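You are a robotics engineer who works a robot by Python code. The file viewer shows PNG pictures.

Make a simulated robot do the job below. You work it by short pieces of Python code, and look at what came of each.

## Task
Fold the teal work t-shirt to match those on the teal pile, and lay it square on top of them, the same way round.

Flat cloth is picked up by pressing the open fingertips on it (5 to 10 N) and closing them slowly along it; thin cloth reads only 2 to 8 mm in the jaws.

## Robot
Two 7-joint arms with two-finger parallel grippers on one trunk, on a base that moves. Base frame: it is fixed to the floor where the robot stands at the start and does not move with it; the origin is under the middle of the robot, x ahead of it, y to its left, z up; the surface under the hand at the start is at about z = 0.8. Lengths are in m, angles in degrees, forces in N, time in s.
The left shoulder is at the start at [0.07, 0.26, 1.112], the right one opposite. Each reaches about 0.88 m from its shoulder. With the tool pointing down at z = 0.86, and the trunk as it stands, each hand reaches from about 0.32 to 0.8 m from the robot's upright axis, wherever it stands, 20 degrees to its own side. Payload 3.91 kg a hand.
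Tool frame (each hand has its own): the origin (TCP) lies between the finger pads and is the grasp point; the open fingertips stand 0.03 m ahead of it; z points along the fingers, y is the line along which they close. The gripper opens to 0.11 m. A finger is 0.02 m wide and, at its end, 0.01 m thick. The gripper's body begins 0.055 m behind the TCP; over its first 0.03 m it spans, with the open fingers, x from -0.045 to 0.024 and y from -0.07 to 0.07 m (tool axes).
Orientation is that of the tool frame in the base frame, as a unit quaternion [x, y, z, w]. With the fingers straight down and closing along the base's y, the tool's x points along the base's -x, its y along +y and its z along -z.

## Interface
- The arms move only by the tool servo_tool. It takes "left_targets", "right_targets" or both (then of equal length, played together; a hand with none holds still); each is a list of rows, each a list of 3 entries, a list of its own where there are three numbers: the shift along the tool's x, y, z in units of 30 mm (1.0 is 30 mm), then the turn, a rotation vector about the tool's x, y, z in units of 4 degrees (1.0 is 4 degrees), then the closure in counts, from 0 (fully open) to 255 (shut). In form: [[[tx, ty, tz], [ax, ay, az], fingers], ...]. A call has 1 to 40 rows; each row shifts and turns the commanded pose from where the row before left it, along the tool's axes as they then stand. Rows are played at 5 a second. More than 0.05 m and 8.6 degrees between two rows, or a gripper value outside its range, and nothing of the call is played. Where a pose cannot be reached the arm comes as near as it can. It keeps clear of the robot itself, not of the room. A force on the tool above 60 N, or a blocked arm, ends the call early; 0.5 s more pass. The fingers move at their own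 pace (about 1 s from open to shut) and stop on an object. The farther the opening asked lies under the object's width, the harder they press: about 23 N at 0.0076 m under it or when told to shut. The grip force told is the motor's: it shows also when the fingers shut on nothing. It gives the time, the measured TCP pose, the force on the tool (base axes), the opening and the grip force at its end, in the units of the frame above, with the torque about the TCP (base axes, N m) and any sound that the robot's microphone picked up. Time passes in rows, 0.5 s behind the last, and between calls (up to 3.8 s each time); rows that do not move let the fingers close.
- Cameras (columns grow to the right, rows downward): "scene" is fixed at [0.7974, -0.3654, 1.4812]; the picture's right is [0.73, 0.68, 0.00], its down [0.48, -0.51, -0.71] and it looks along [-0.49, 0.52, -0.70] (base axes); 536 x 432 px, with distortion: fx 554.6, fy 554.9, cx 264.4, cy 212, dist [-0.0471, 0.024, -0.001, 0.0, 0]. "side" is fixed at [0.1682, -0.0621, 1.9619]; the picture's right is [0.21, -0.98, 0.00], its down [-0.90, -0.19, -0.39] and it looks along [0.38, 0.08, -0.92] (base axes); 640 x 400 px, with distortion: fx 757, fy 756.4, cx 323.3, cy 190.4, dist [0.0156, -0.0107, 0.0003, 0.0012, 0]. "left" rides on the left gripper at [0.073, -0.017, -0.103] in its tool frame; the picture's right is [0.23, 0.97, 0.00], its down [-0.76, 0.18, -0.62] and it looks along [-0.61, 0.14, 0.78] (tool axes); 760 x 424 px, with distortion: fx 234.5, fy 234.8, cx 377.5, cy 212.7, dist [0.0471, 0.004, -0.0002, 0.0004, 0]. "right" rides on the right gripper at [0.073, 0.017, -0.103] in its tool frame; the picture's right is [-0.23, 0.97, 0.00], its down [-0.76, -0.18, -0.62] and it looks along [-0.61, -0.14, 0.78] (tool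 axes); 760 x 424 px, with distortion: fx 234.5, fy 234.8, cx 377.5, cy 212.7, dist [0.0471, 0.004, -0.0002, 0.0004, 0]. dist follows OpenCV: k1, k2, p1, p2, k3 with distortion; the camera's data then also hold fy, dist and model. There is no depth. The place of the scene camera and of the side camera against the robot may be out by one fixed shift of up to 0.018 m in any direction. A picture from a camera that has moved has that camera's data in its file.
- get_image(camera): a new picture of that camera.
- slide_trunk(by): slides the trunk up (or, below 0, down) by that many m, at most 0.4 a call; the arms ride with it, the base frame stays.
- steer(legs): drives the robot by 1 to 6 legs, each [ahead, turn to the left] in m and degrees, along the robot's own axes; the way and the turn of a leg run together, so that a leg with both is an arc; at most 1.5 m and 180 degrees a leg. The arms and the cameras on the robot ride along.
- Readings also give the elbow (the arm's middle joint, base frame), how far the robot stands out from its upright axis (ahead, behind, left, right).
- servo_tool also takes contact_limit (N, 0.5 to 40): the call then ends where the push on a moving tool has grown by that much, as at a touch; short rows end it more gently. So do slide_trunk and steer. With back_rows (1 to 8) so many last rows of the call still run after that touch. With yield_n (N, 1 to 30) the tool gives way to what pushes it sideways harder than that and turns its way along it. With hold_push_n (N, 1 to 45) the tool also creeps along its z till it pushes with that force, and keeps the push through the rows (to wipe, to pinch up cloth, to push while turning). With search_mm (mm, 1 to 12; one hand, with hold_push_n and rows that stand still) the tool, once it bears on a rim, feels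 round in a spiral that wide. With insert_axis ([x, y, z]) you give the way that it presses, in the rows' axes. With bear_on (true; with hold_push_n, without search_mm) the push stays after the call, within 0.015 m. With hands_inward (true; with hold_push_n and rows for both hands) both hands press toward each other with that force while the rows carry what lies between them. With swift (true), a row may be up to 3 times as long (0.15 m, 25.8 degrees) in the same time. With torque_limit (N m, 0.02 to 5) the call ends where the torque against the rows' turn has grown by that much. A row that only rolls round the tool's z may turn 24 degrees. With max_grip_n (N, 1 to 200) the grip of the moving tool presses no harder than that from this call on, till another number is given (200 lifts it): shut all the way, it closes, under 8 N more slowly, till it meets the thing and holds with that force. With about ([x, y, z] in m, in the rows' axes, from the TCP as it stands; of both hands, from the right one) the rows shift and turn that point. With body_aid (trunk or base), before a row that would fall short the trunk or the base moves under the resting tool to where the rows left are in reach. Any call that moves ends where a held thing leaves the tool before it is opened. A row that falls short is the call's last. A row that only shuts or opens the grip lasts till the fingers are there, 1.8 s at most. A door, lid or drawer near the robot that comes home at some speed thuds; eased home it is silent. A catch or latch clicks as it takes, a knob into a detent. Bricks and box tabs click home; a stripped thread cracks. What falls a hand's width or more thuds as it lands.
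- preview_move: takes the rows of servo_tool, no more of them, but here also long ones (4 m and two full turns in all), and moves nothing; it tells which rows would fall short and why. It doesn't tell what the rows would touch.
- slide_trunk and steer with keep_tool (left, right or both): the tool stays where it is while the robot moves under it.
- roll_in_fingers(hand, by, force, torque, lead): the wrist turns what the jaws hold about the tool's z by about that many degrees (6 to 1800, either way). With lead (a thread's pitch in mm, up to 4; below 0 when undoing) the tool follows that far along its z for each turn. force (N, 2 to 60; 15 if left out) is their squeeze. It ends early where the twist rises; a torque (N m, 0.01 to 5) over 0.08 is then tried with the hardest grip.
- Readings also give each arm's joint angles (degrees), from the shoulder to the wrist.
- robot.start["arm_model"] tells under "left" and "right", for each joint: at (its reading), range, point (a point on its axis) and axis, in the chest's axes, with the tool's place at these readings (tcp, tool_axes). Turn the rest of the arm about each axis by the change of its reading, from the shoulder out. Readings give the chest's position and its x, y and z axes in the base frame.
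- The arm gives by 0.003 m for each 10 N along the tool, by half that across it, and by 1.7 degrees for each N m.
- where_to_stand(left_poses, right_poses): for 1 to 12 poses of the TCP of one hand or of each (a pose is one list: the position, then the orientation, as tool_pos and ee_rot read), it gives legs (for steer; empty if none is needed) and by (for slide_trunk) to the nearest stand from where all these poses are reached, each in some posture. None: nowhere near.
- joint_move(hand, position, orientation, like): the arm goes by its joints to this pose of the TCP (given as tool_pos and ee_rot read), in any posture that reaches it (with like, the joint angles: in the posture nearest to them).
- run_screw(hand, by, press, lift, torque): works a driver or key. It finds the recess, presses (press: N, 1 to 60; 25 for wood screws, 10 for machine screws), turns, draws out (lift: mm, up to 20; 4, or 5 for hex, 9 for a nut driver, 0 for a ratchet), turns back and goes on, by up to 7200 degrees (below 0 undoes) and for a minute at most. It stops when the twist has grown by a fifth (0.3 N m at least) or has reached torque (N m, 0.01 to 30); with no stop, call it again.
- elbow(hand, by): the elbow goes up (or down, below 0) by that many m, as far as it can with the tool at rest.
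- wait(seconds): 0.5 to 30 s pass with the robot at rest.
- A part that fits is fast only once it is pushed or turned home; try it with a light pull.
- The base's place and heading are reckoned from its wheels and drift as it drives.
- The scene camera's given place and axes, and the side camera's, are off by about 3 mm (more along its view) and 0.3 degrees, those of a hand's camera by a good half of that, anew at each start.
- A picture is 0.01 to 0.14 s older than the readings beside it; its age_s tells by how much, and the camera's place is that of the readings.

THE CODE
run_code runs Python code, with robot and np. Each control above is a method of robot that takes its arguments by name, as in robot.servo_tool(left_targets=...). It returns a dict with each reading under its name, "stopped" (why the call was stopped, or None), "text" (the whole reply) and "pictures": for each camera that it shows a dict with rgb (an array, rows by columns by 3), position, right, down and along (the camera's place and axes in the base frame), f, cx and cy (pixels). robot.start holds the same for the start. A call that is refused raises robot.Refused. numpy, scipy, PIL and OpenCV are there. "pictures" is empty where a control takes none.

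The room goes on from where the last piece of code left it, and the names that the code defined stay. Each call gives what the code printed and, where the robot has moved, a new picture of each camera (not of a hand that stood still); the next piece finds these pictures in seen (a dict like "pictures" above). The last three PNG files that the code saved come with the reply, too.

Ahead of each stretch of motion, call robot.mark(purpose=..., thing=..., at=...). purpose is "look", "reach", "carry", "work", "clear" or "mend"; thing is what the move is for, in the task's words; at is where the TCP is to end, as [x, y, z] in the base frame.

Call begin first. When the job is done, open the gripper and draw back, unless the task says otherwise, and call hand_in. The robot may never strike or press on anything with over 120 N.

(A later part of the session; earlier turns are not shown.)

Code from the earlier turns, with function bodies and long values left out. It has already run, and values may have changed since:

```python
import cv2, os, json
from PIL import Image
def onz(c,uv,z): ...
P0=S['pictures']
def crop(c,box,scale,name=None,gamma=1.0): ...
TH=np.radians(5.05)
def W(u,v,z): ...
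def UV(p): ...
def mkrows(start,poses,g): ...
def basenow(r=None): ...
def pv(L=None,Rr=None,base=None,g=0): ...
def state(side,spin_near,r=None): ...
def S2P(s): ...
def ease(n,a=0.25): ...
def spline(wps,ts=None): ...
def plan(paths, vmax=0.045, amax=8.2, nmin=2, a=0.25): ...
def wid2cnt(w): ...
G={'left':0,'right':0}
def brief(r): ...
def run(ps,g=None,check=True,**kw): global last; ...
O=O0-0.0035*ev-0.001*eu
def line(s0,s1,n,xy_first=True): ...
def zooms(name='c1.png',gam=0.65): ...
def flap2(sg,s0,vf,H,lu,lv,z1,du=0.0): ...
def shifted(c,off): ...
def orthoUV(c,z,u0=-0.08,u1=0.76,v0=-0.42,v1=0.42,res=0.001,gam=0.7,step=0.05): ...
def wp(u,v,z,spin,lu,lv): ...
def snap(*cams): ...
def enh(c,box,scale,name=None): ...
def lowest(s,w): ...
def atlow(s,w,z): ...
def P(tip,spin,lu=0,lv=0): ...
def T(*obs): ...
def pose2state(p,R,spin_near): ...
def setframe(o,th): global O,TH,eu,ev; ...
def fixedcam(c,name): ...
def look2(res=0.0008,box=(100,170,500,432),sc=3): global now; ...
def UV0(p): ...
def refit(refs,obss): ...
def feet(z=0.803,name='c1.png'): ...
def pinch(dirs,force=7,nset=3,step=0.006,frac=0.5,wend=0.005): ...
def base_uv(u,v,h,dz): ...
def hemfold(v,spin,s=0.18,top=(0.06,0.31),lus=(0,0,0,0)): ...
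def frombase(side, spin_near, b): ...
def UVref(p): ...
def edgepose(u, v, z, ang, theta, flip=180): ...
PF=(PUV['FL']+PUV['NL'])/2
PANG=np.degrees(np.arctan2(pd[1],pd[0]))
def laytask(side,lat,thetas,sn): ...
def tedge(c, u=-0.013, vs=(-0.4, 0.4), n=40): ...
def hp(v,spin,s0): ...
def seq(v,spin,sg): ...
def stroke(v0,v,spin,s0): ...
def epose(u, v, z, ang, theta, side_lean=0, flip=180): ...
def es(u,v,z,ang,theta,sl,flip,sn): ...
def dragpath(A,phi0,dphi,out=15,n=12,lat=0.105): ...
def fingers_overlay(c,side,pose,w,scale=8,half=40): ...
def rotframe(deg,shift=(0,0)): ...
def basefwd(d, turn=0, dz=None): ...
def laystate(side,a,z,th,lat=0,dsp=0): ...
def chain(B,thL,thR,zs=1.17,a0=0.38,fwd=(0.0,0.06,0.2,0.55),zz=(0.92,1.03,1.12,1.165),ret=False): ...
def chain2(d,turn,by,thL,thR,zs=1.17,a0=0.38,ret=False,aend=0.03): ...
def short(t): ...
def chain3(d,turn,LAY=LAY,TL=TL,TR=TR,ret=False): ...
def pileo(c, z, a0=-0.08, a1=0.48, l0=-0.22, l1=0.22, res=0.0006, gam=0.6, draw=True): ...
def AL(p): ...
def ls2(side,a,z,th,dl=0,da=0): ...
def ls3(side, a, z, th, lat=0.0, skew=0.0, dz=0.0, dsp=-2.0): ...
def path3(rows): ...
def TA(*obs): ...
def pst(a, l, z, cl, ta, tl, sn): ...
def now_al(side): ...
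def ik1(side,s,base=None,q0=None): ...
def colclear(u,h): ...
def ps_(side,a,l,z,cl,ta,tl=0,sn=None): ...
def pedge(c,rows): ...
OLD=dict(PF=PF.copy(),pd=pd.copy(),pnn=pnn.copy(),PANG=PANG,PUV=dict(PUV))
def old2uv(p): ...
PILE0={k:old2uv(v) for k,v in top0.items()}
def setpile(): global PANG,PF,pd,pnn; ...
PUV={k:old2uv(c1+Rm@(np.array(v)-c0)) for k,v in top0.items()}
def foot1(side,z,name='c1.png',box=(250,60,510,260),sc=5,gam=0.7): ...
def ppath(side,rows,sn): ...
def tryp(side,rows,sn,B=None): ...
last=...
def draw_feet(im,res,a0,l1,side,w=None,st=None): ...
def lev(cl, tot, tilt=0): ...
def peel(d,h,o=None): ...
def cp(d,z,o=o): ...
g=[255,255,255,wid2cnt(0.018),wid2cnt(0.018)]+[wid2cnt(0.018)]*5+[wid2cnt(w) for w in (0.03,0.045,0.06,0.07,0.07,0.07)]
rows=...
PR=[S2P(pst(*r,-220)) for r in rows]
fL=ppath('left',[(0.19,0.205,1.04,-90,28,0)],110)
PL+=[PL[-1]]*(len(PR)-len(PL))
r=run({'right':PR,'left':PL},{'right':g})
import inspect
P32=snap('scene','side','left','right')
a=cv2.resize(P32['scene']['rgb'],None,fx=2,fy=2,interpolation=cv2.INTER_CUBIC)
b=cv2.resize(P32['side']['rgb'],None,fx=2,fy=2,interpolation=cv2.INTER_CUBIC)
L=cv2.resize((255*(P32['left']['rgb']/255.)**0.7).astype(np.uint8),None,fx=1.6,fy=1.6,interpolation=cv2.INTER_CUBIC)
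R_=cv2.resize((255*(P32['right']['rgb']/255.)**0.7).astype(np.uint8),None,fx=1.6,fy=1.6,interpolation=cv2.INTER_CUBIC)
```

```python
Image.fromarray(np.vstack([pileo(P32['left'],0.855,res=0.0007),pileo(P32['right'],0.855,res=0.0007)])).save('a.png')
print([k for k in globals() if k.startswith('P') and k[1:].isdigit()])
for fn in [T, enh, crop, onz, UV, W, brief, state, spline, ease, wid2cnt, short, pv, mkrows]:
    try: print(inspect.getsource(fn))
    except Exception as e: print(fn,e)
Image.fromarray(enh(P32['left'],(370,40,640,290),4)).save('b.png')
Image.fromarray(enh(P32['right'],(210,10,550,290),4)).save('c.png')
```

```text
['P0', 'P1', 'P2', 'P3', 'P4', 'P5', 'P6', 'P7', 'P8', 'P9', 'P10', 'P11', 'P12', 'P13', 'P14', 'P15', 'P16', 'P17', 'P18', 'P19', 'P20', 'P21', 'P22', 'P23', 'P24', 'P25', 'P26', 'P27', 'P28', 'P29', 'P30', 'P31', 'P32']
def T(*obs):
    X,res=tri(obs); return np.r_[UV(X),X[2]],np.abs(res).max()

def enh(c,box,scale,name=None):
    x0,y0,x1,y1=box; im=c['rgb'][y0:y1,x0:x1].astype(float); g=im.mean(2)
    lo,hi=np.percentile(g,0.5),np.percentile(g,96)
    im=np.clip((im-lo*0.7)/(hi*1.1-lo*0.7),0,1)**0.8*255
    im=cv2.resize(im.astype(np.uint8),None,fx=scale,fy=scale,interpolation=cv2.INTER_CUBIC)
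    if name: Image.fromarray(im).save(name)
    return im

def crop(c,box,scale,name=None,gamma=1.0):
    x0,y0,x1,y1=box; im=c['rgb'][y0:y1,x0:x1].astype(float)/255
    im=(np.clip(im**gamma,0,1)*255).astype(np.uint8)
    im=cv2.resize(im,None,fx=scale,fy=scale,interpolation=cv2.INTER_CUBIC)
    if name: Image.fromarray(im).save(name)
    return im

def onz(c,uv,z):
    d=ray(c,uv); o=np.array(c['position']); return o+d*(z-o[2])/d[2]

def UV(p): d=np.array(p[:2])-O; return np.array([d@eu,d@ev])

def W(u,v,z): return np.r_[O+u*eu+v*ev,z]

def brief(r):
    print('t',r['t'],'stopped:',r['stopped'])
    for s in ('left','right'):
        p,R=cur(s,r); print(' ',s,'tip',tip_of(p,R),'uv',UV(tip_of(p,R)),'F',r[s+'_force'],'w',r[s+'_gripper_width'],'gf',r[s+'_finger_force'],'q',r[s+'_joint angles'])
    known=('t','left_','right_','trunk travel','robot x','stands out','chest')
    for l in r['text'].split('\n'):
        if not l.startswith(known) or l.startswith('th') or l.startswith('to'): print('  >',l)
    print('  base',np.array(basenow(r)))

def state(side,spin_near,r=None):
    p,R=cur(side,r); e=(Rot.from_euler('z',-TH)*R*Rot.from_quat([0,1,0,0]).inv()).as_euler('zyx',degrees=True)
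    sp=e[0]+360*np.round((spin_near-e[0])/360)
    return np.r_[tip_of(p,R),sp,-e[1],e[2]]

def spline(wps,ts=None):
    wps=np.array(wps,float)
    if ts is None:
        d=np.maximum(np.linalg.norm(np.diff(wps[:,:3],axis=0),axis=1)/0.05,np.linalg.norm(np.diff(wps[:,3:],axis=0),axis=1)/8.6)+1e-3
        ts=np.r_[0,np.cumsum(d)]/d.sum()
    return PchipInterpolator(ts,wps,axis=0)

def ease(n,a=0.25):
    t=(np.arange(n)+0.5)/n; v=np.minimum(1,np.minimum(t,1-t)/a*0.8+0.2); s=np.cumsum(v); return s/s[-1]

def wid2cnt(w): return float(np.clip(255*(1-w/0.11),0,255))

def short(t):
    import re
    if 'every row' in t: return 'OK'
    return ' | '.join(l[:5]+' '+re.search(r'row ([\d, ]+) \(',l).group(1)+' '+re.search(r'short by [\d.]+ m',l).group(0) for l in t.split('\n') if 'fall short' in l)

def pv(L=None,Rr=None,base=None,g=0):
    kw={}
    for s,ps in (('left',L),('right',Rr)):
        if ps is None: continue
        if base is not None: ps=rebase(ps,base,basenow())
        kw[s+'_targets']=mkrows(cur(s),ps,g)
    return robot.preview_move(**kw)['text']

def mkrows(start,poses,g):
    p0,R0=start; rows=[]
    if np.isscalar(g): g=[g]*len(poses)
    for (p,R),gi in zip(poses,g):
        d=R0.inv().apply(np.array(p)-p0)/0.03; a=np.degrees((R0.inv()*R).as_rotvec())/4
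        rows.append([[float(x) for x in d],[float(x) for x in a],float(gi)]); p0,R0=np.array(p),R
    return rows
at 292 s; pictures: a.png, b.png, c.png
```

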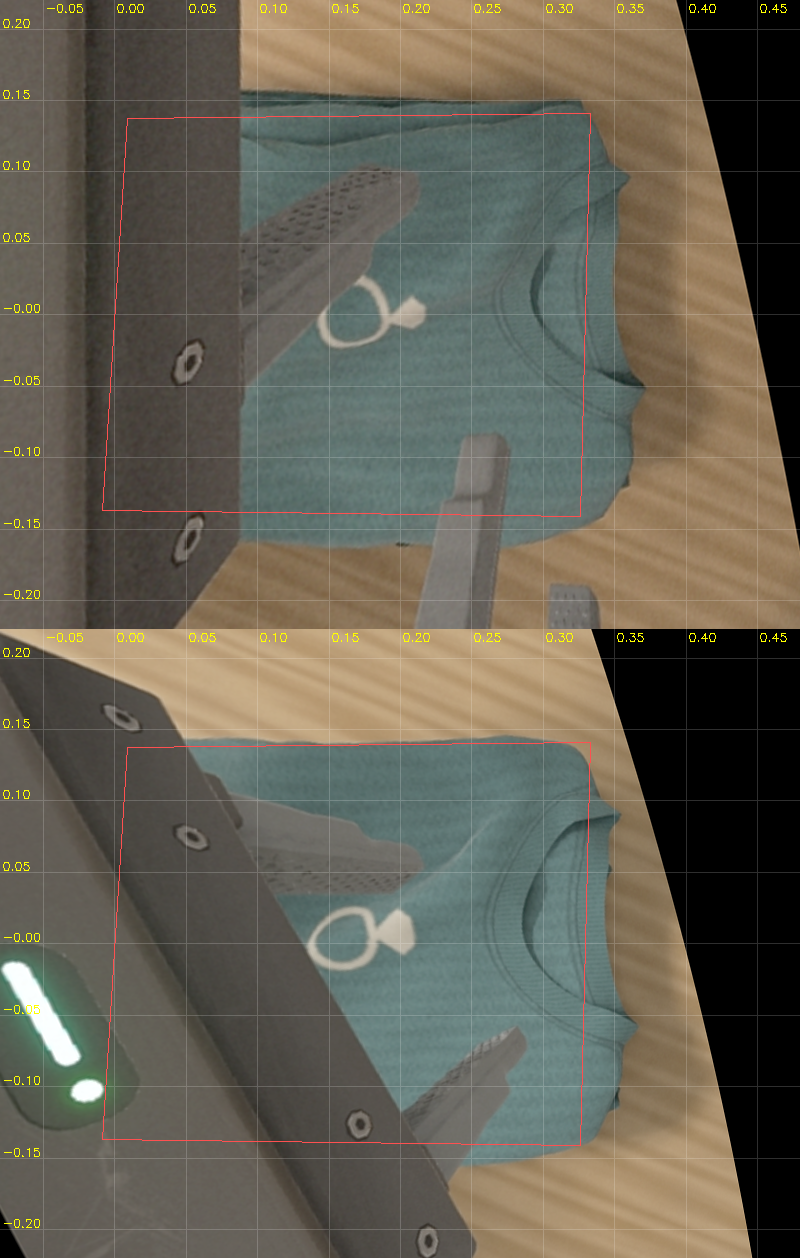

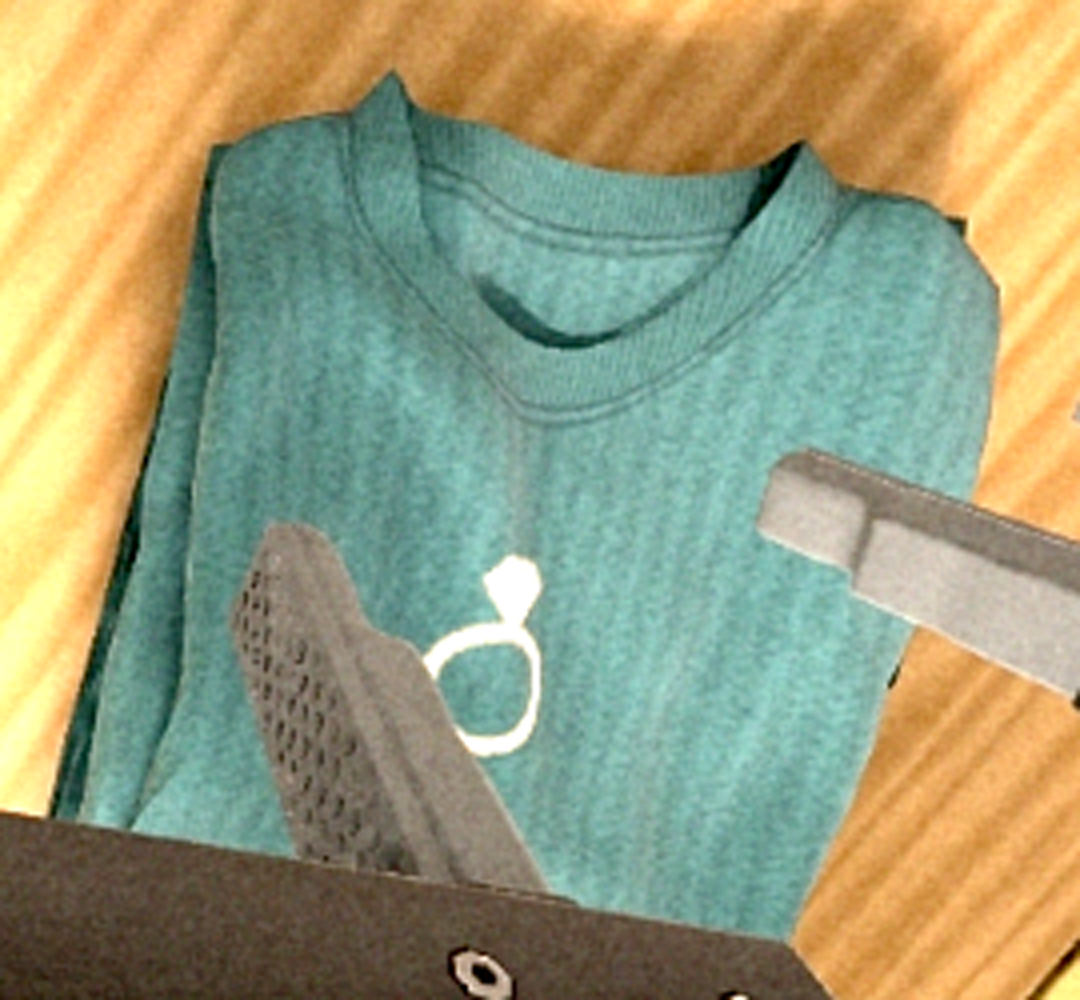

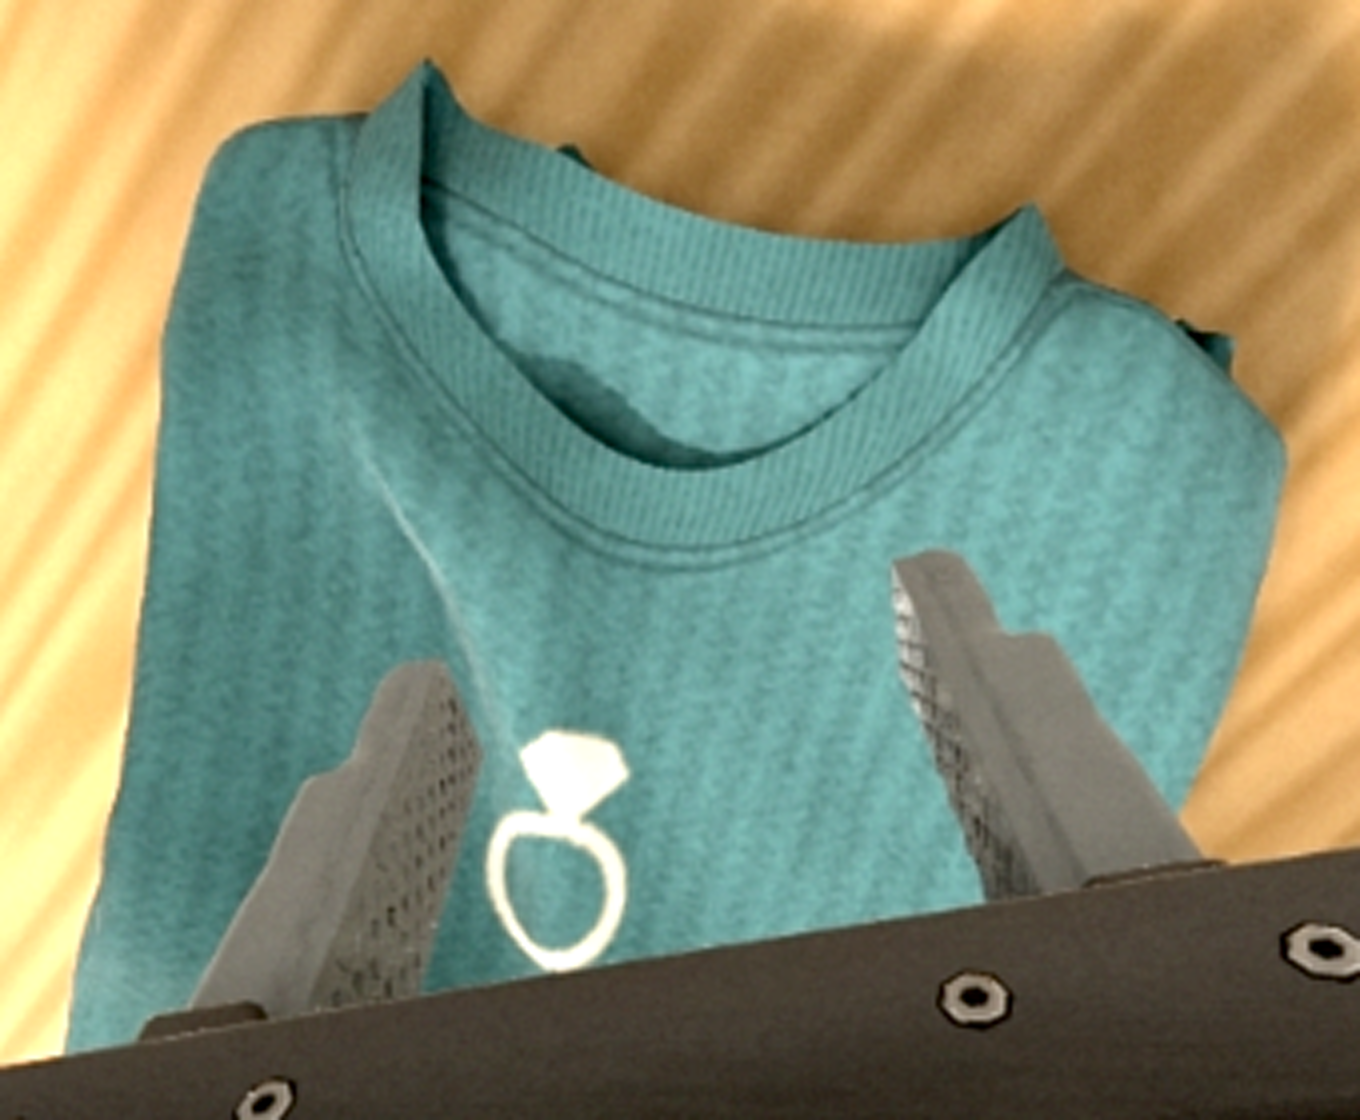

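```python
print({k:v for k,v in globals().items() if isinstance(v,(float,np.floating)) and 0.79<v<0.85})
print('TH',np.degrees(TH),'O',O, 'base',basenow(), AL(UV(np.array(basenow()[:2]))))
print(last['left_elbow'] if 'left_elbow' in last else [k for k in last])
for s in ('left','right'):
    e=np.array(last[s+'_elbow']) if s+'_elbow' in last else None
    if e is not None: print(s,'elbow uv',UV(e),'al',AL(UV(e)),e[2], last[s+'_joint angles'])
for ta in (15,20,28):
    rows=[(0.03,0.16,0.97,-90,ta,0),(-0.04,0.12,0.88,-90,ta,0),(-0.04,0.115,0.818,-90,ta,0),(0.04,0.115,0.818,-90,ta,0)]
    print(ta,tryp('left',rows,110))
for end in [(0.15,-0.25,1.0,0,0,35),(0.12,-0.24,1.0,-15,10,35),(0.10,-0.24,1.02,-25,15,32),(0.10,-0.22,1.05,-30,15,28)]:
    print(end,tryp('right',[end],-220))
Image.fromarray(enh(P32['side'],(540,110,640,320),6)).save('a.png')
```

```text
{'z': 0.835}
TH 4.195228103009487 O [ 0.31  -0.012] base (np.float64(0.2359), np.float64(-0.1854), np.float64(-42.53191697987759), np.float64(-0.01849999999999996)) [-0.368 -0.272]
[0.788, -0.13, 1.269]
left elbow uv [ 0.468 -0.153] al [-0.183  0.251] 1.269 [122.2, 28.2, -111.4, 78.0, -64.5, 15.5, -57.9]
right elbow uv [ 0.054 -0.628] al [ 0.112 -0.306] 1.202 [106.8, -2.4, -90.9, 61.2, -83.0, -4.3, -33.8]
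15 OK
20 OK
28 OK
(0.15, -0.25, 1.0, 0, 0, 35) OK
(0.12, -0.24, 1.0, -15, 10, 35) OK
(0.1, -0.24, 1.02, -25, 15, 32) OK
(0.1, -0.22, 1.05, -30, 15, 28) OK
at 292 s; pictures: scene, side, a.png
```

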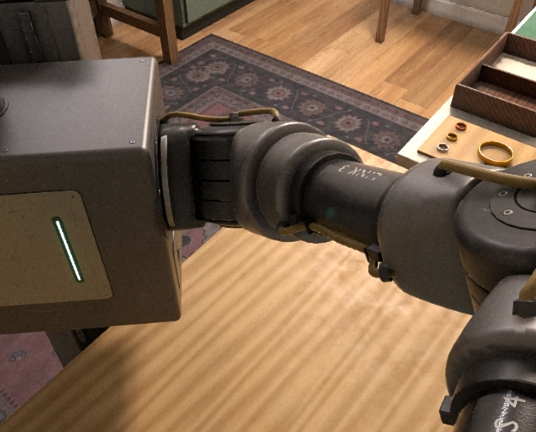

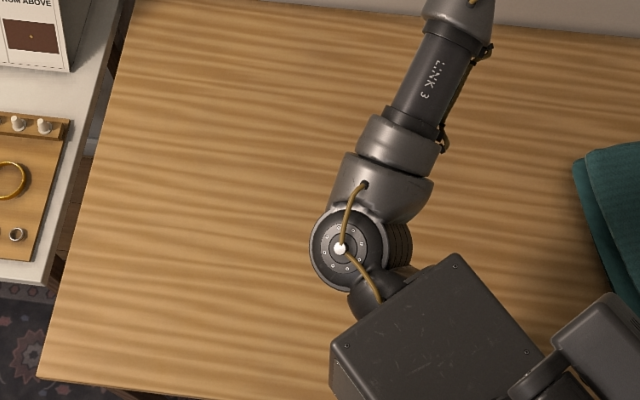

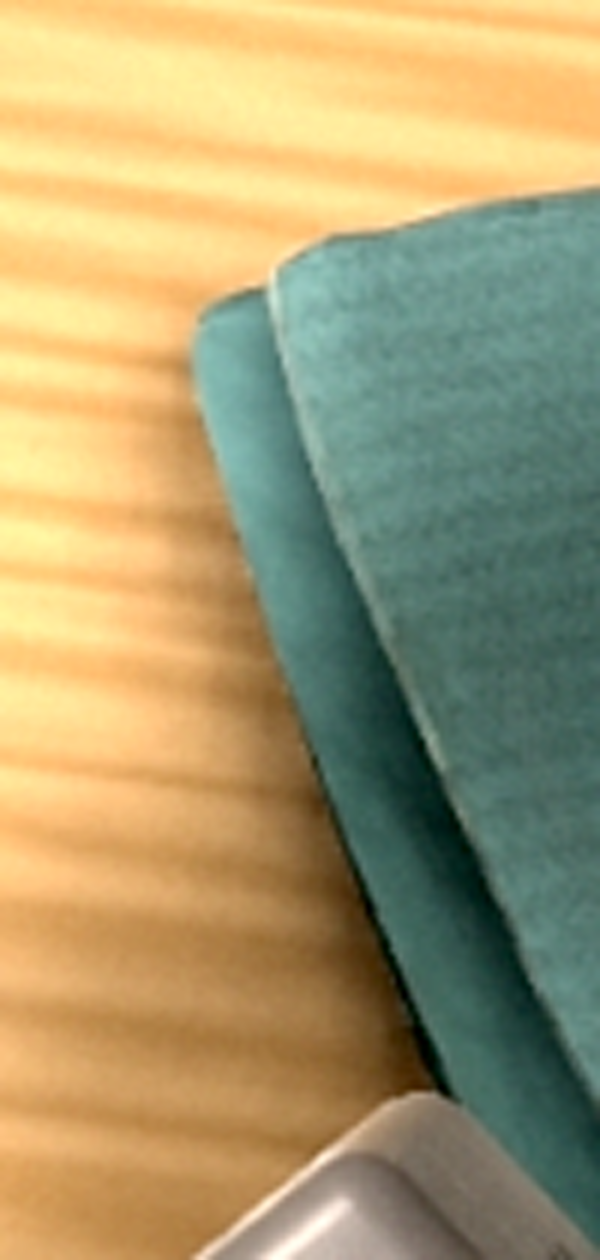

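```python
rowsL=[(0.05,0.165,0.98,-90,25,0),(-0.03,0.125,0.89,-90,22,0),(-0.04,0.115,0.817,-90,22,0)]
fL=ppath('left',rowsL,110); fR=ppath('right',[(0.11,-0.24,1.01,-20,12,33)],-220)
ps=plan({'left':fL,'right':fR},vmax=0.035)
n=len(ps['left']); print(n)
robot.mark(purpose='mend',thing='teal pile',at=[float(x) for x in ps['left'][-1][0]])
gL=list(np.linspace(G['left'],wid2cnt(0.016),n-3))+[wid2cnt(0.016)]*3
run(ps,{'left':gL})
print(now_al('left'),now_al('right'))
P33=snap('side','left','right')
Image.fromarray(np.vstack([pileo(P33['left'],0.84,a0=-0.12,res=0.0008),pileo(P33['right'],0.855,a0=-0.12,res=0.0008)])).save('a.png')
Image.fromarray(enh(P33['left'],(200,0,700,260),2.6)).save('b.png')
Image.fromarray(enh(P33['right'],(150,0,620,280),2.8)).save('c.png')
```

```text
14
t 294.9 stopped: None
  left tip [ 0.726 -0.318  0.816] uv [ 0.393 -0.336] F [-0.2, -0.6, -0.2] w 0.0162 gf 0.0 q [107.3, 41.9, -116.4, 138.3, -63.7, -23.0, -20.5]
  right tip [ 0.468 -0.605  1.01 ] uv [ 0.115 -0.603] F [-0.4, -0.6, -0.5] w 0.0703 gf 0.1 q [120.7, 46.3, -91.5, 137.4, -63.3, 4.6, -38.5]
  > left joints allow a turn about the tool's z of: [150.0, -190.0]
  > right joints allow a turn about the tool's z of: [210.0, -130.0]
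  base [  0.236  -0.185 -42.532  -0.019]
[ -0.04    0.115   0.816 -89.677  21.913   0.615] [  0.11   -0.24    1.01  -19.946  12.022  33.102]
at 295 s; pictures: scene, right, left, side, a.png, b.png, c.png
```

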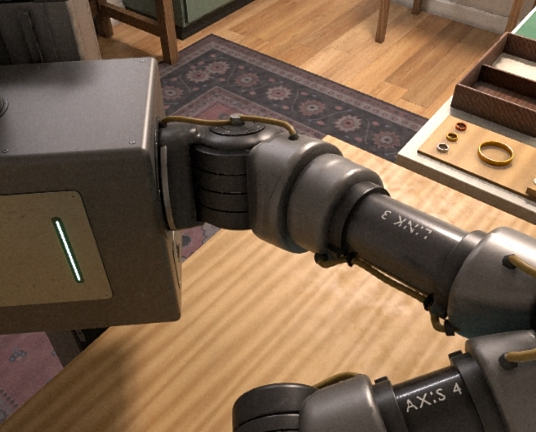

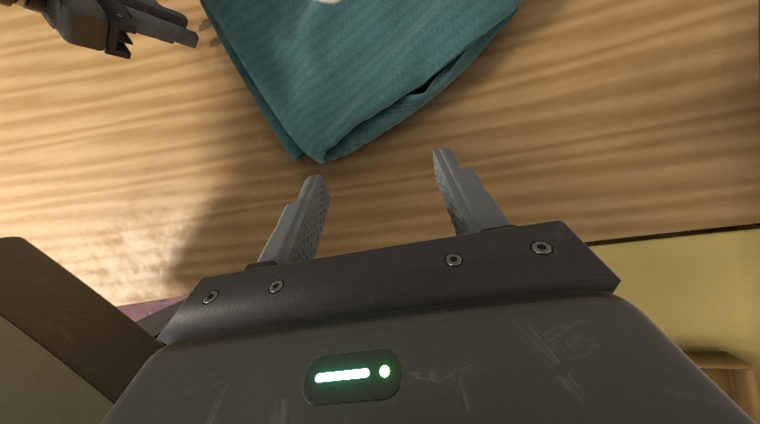

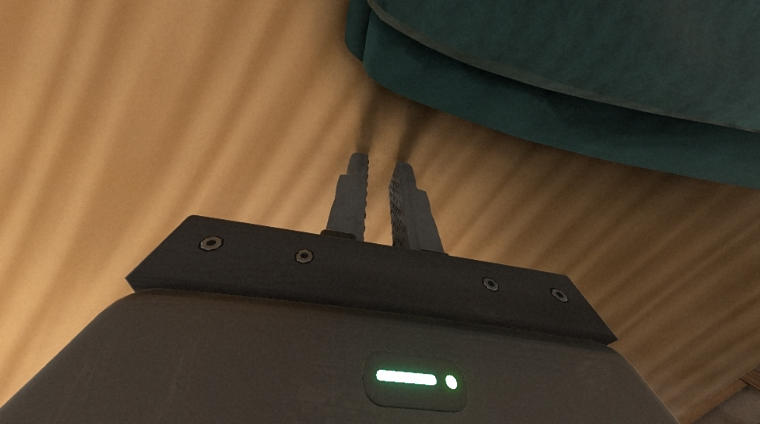

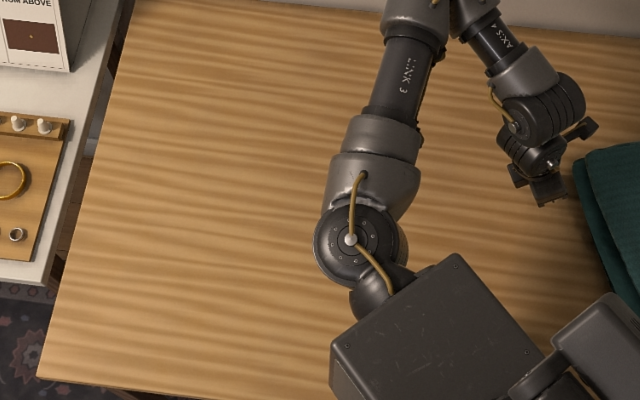

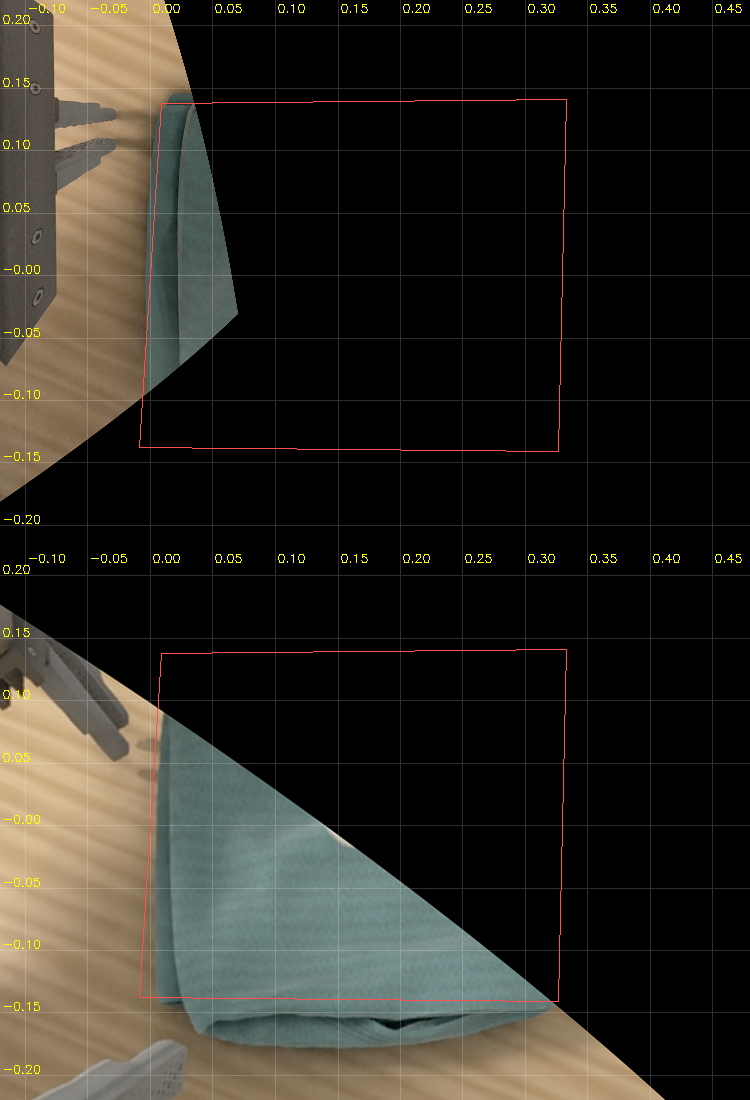

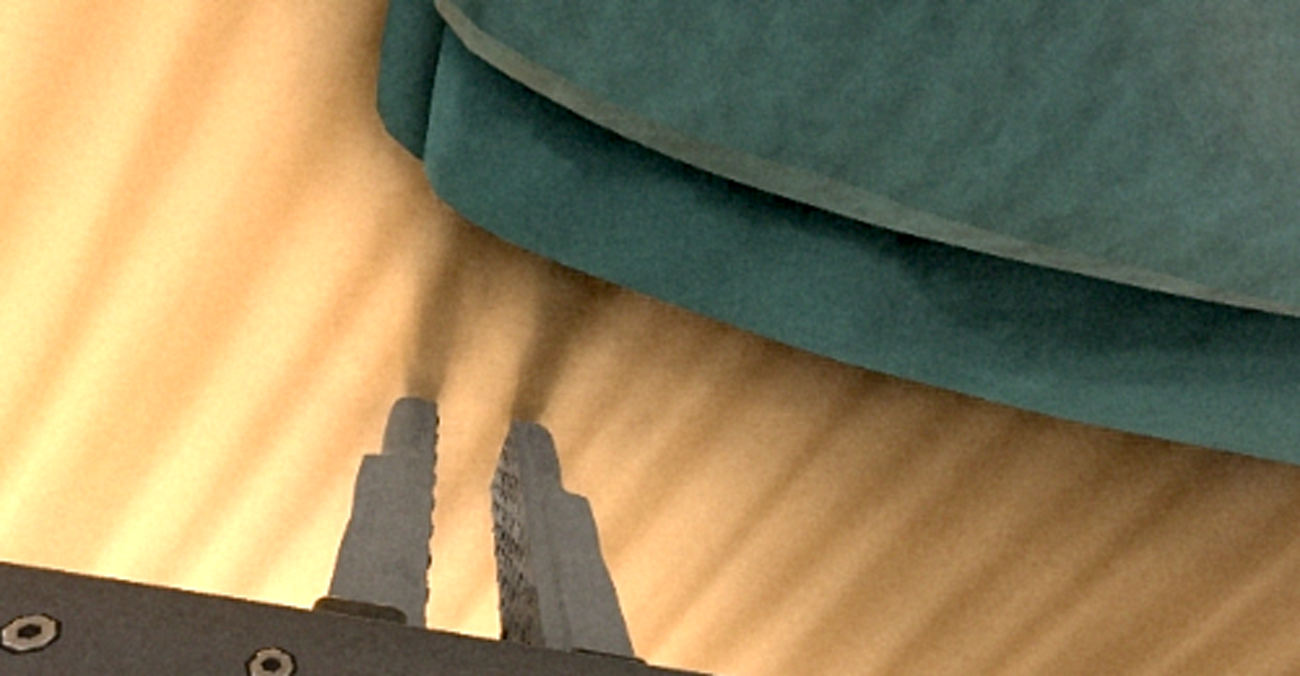

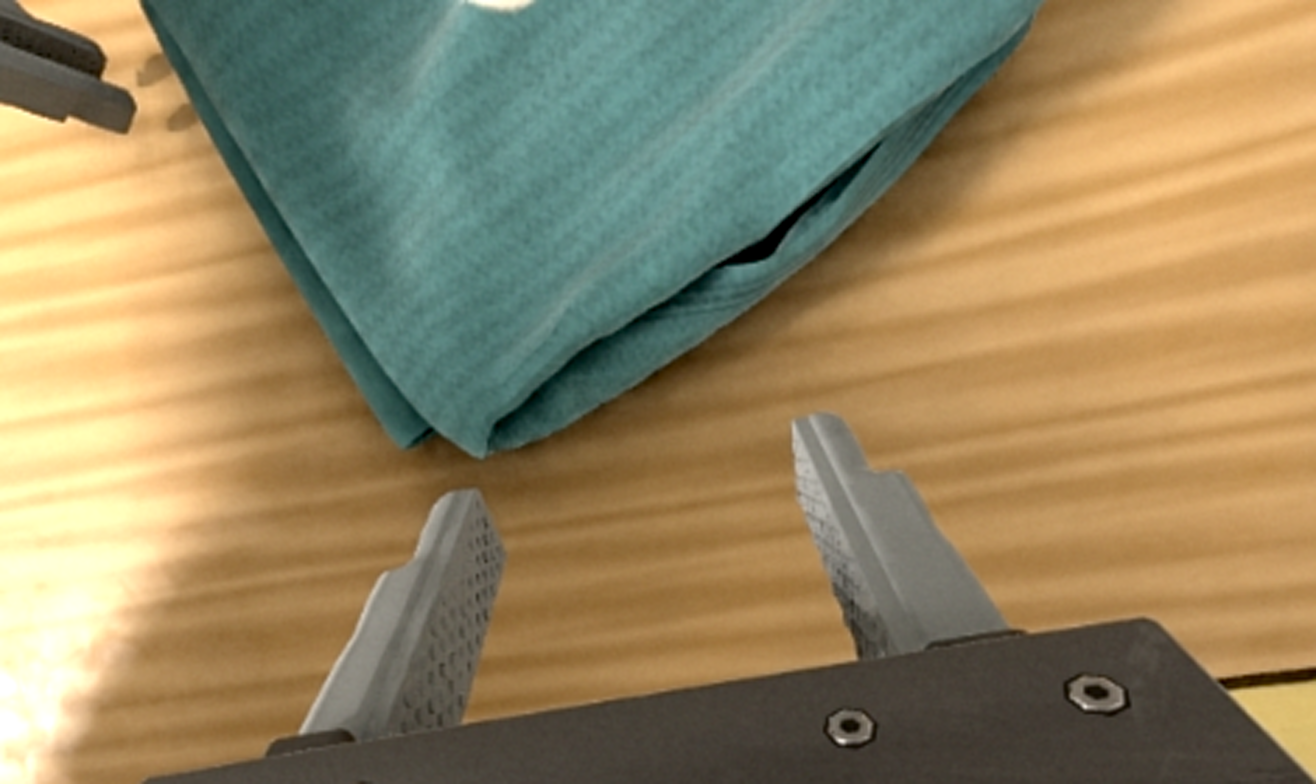

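```python
for s in ('left','right'):
    e=np.array(last[s+'_elbow']); print(s,'elbow uv',UV(e),e[2], 'cam al',AL(UV(P33[s]['position'])),P33[s]['position'][2])
Image.fromarray(enh(P33['right'],(280,0,530,175),6)).save('a.png')
Image.fromarray(pileo(P33['right'],0.845,a0=-0.03,a1=0.36,l0=-0.21,l1=-0.05,res=0.0003)).save('b.png')
for k in range(24,32):
    c=globals()['P%d'%k]
    if 'right' in c: print(k,AL(UV(c['right']['position'])),c['right']['position'][2], AL(UV(c['left']['position'])) if 'left' in c else None)
```

```text
left elbow uv [ 0.519 -0.092] 1.169 cam al [-0.022  0.131] 0.9675
right elbow uv [-0.244 -0.747] 1.237 cam al [ 0.124 -0.262] 1.1606
24 [ 0.124 -0.011] 1.1505 [0.061 0.191]
25 [ 0.38  -0.213] 1.0511 None
26 [ 0.379 -0.198] 1.0937 [0.061 0.191]
27 [0.322 0.074] 1.115 [0.221 0.239]
28 [0.321 0.074] 1.0365 [0.221 0.239]
29 [ 0.214 -0.066] 1.0646 [0.222 0.239]
30 [ 0.215 -0.066] 1.0644 [0.238 0.236]
31 [ 0.273 -0.026] 1.1205 [0.192 0.222]
at 295 s; pictures: a.png, b.png
```

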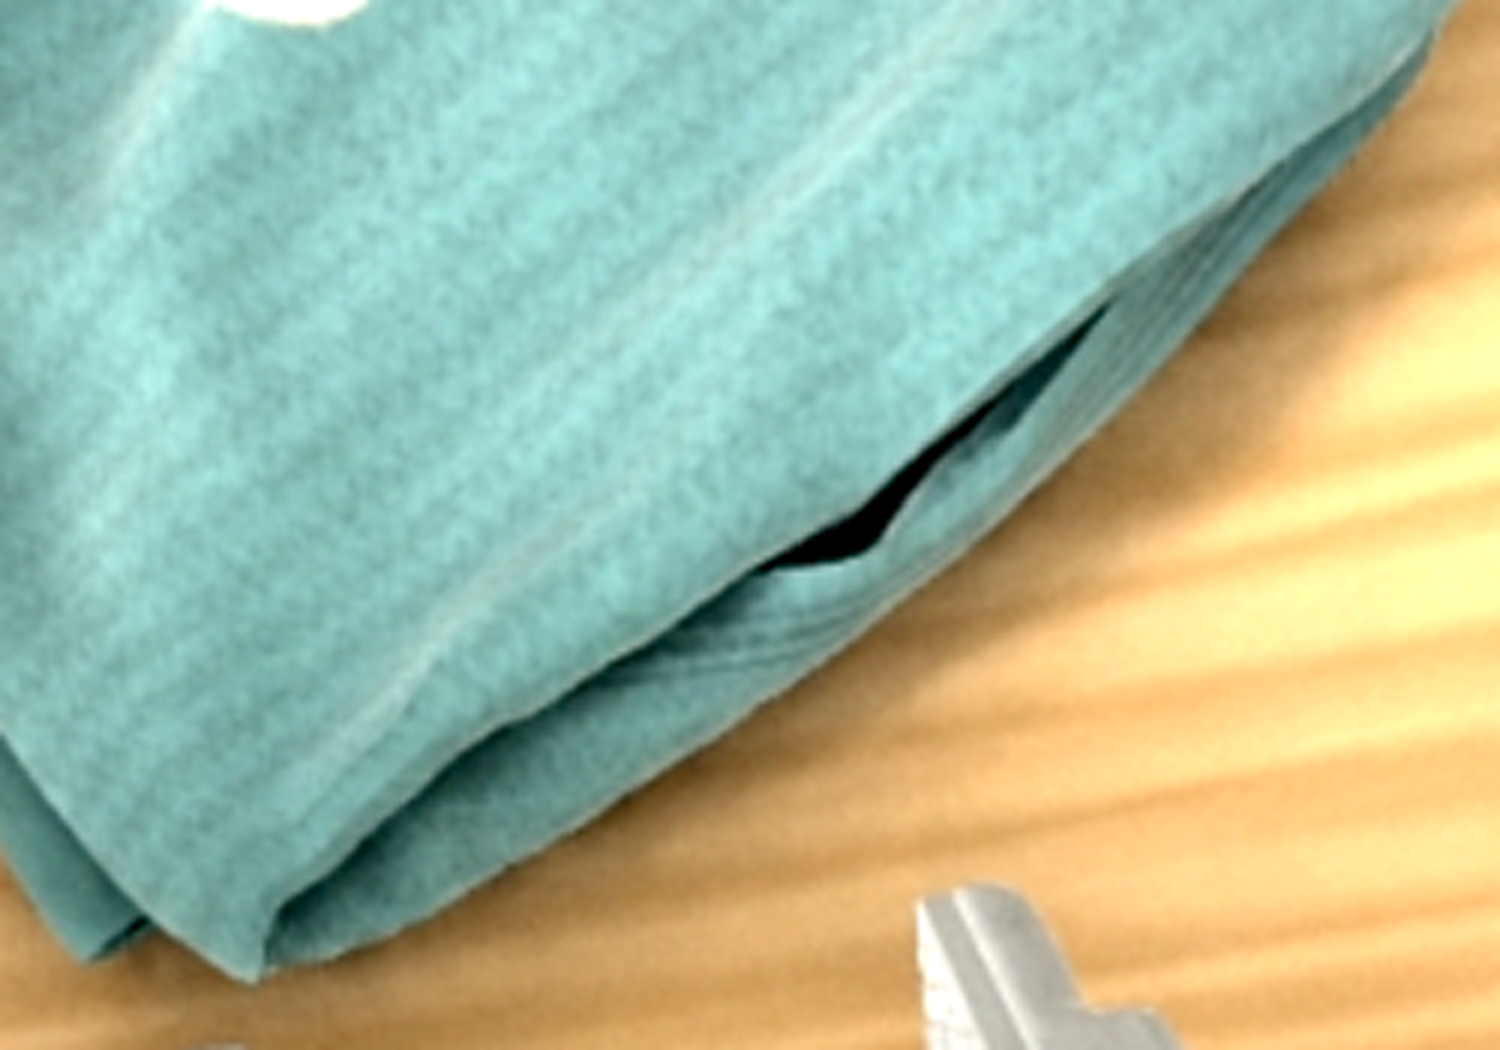

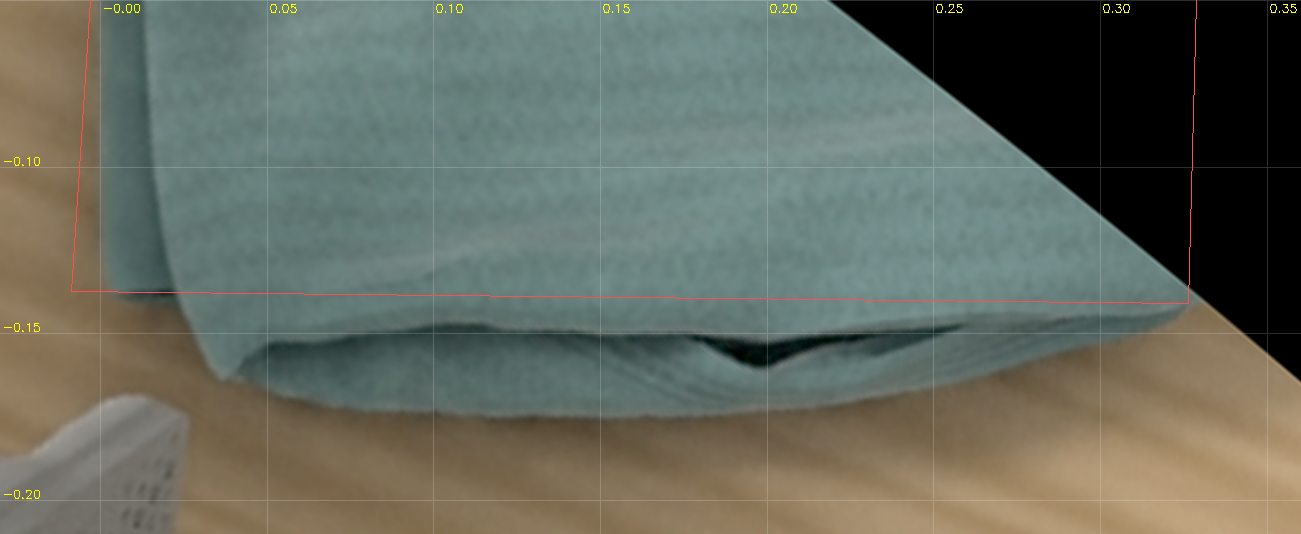

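```python
s0=state('left',110); s1=pst(0.027,0.112,0.817,-90,22,0,110)
ps={'left':line(s0,s1,9)}
print(type(ps['left'][0]))
robot.mark(purpose='mend',thing='teal pile',at=[float(x) for x in S2P(s1)[0]])
run(ps,contact_limit=12)
print(now_al('left'))
P34=snap('side','left','right')
Image.fromarray(np.vstack([pileo(P34['left'],0.84,a0=-0.12,res=0.0008),pileo(P34['right'],0.845,a0=-0.12,res=0.0008)])).save('a.png')
Image.fromarray(np.hstack([enh(P['side'],(530,110,640,320),4) for P in (P0,P32,P34)])).save('b.png')
```

```text
<class 'tuple'>
t 298.7 stopped: None
  left tip [ 0.752 -0.379  0.817] uv [ 0.414 -0.399] F [0.2, 0.3, 0.0] w 0.0161 gf 0.0 q [105.0, 37.4, -113.3, 124.9, -61.5, -17.7, -28.5]
  right tip [ 0.469 -0.604  1.01 ] uv [ 0.115 -0.603] F [-0.6, -0.8, -0.6] w 0.0703 gf 0.0 q [120.7, 46.3, -91.5, 137.3, -63.3, 4.6, -38.5]
  > left joints allow a turn about the tool's z of: [140.0, -200.0]
  base [  0.236  -0.185 -42.54   -0.019]
[  0.027   0.112   0.817 -90.084  21.979   0.011]
at 299 s; pictures: scene, left, side, a.png, b.png
```

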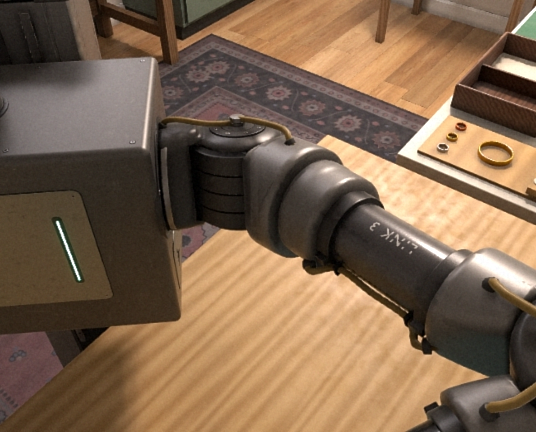

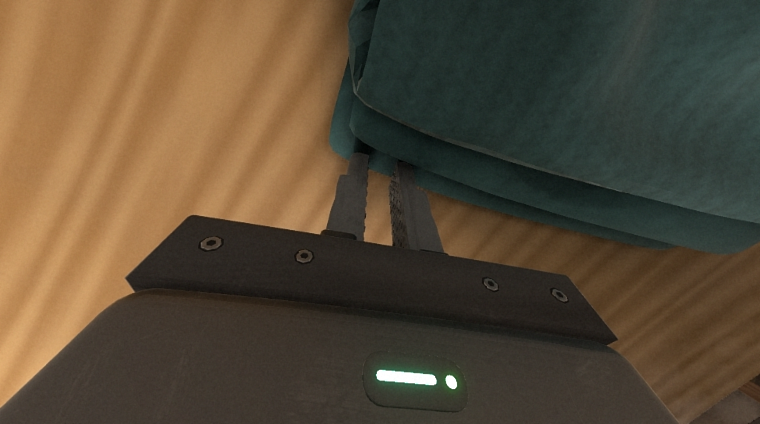

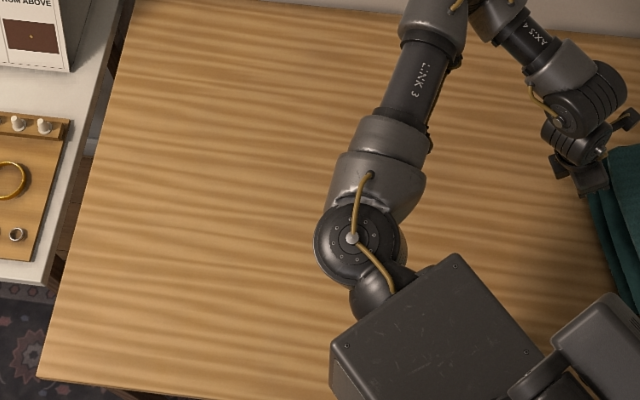

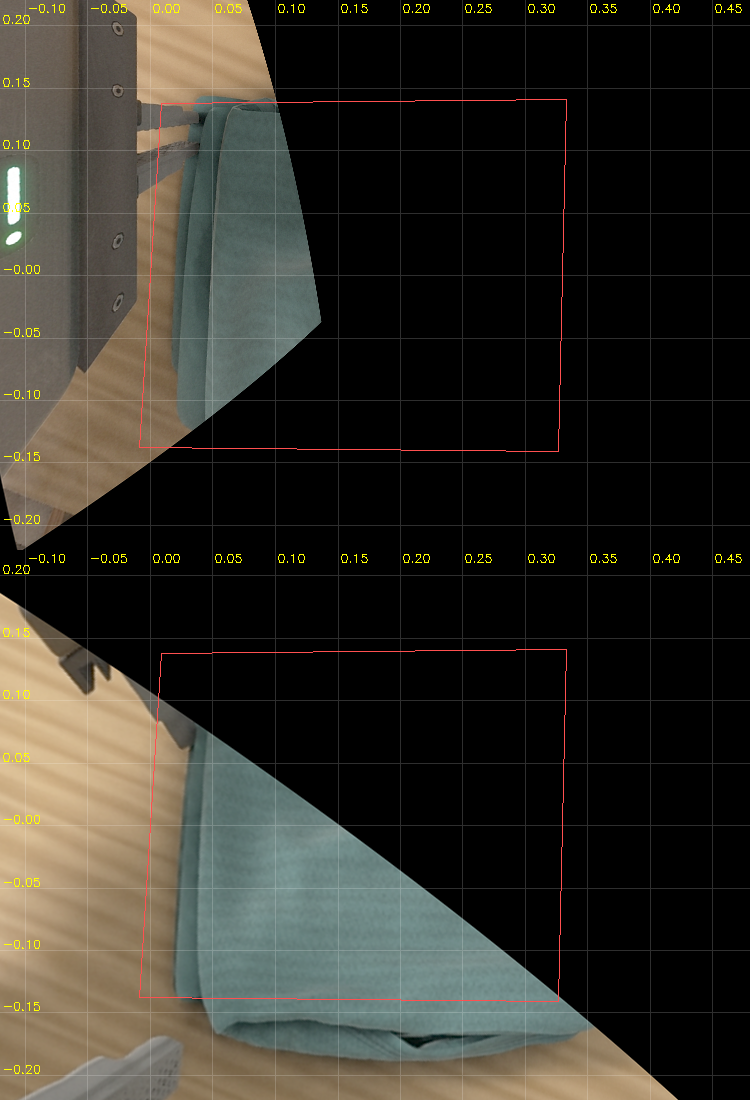

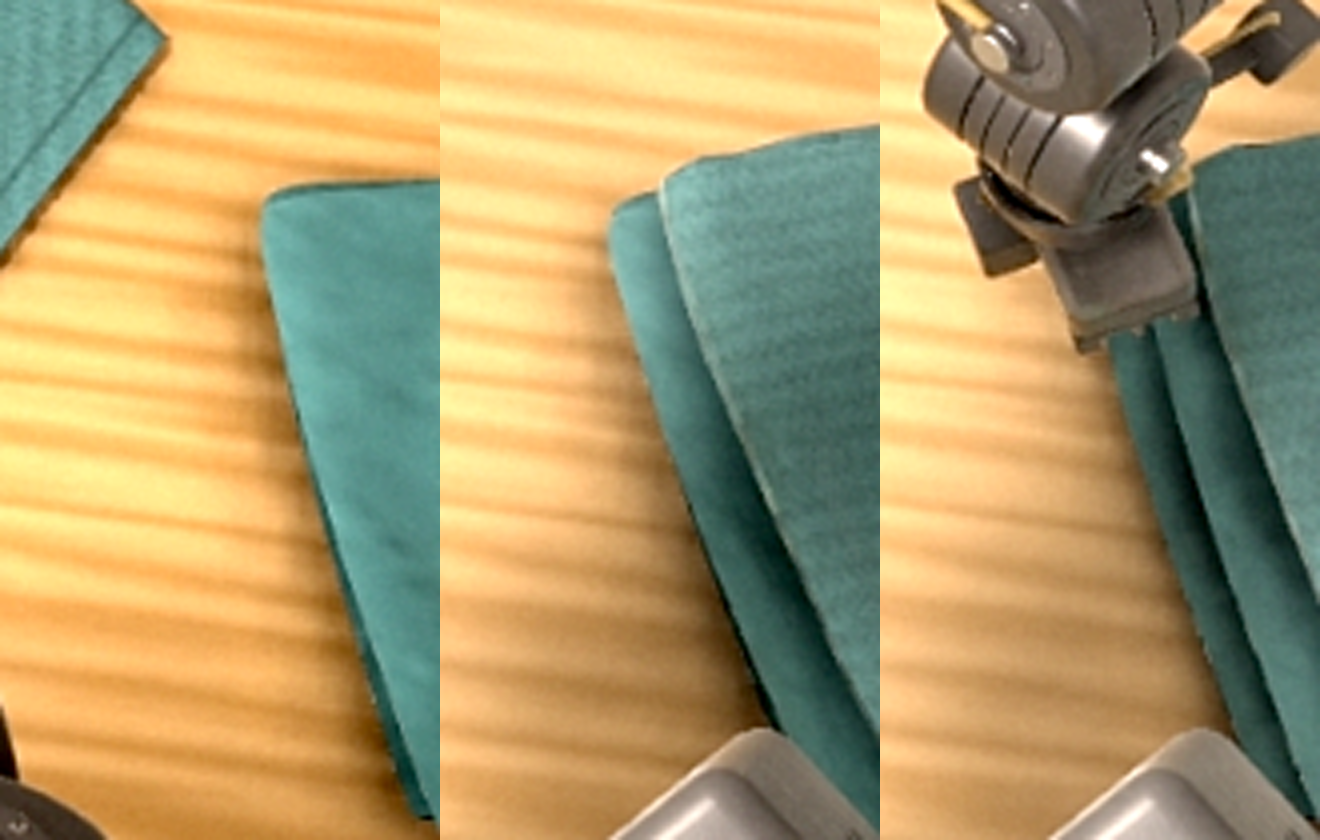

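```python
Image.fromarray(enh(P34['left'],(300,0,760,280),3)).save('a.png')
Image.fromarray(enh(P34['right'],(180,0,400,180),6)).save('b.png')
for k in range(0,24):
    c=globals()['P%d'%k]
    try:
        print(k,{s:np.r_[AL(UV(c[s]['position'])),c[s]['position'][2]].round(2).tolist() for s in ('left','right') if s in c})
    except Exception as e: print(k,type(c))
```

```text
0 {'left': [-0.62, -0.09, 1.23], 'right': [-0.39, -0.21, 1.22]}
1 {'left': [-0.3, -0.11, 1.29], 'right': [-0.23, -0.36, 1.28]}
2 {'left': [-0.12, -0.06, 1.22], 'right': [-0.26, -0.21, 1.16]}
3 {'left': [-0.23, 0.4, 1.08], 'right': [-0.3, -0.1, 0.99]}
4 {'left': [-0.39, 0.46, 0.93], 'right': [-0.33, -0.1, 0.95]}
5 {'left': [-0.42, 0.47, 0.94], 'right': [-0.33, -0.09, 0.95]}
6 {'left': [-0.21, 0.35, 0.94], 'right': [-0.38, -0.07, 0.93]}
7 {'left': [-0.16, 0.14, 1.1], 'right': [-0.38, -0.06, 0.94]}
8 {'left': [-0.61, 0.01, 0.95], 'right': [-0.22, 0.4, 0.91]}
9 {'left': [-0.56, -0.0, 0.94], 'right': [-0.33, 0.37, 0.96]}
10 {'left': [-0.64, 0.06, 1.08], 'right': [-0.24, -0.07, 1.08]}
11 {'left': [-0.66, -0.03, 0.94], 'right': [-0.33, -0.14, 0.94]}
12 {'left': [-0.43, 0.4, 0.97], 'right': [-0.24, 0.33, 0.97]}
13 {'left': [-0.66, 0.35, 1.09], 'right': [-0.14, -0.04, 0.95]}
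14 {'left': [-0.13, 0.21, 1.09], 'right': [-0.14, -0.05, 0.95]}
15 {'left': [-0.07, 0.14, 1.25], 'right': [-0.09, -0.07, 1.28]}
16 {'left': [0.12, 0.09, 1.23], 'right': [0.13, -0.12, 1.28]}
17 {'left': [0.34, 0.13, 1.23], 'right': [0.35, -0.08, 1.28]}
18 {'left': [0.15, 0.16, 1.11], 'right': [0.17, -0.05, 1.15]}
19 {'left': [0.1, 0.16, 1.08], 'right': [0.1, -0.04, 1.12]}
20 {'left': [0.05, 0.17, 1.01], 'right': [0.05, -0.04, 1.04]}
21 {'left': [0.24, 0.14, 1.18], 'right': [0.26, -0.07, 1.23]}
22 {'left': [0.05, 0.17, 1.02], 'right': [0.06, -0.04, 1.05]}
23 {'left': [-0.01, 0.18, 0.94], 'right': [0.01, -0.03, 0.97]}
at 299 s; pictures: a.png, b.png
```

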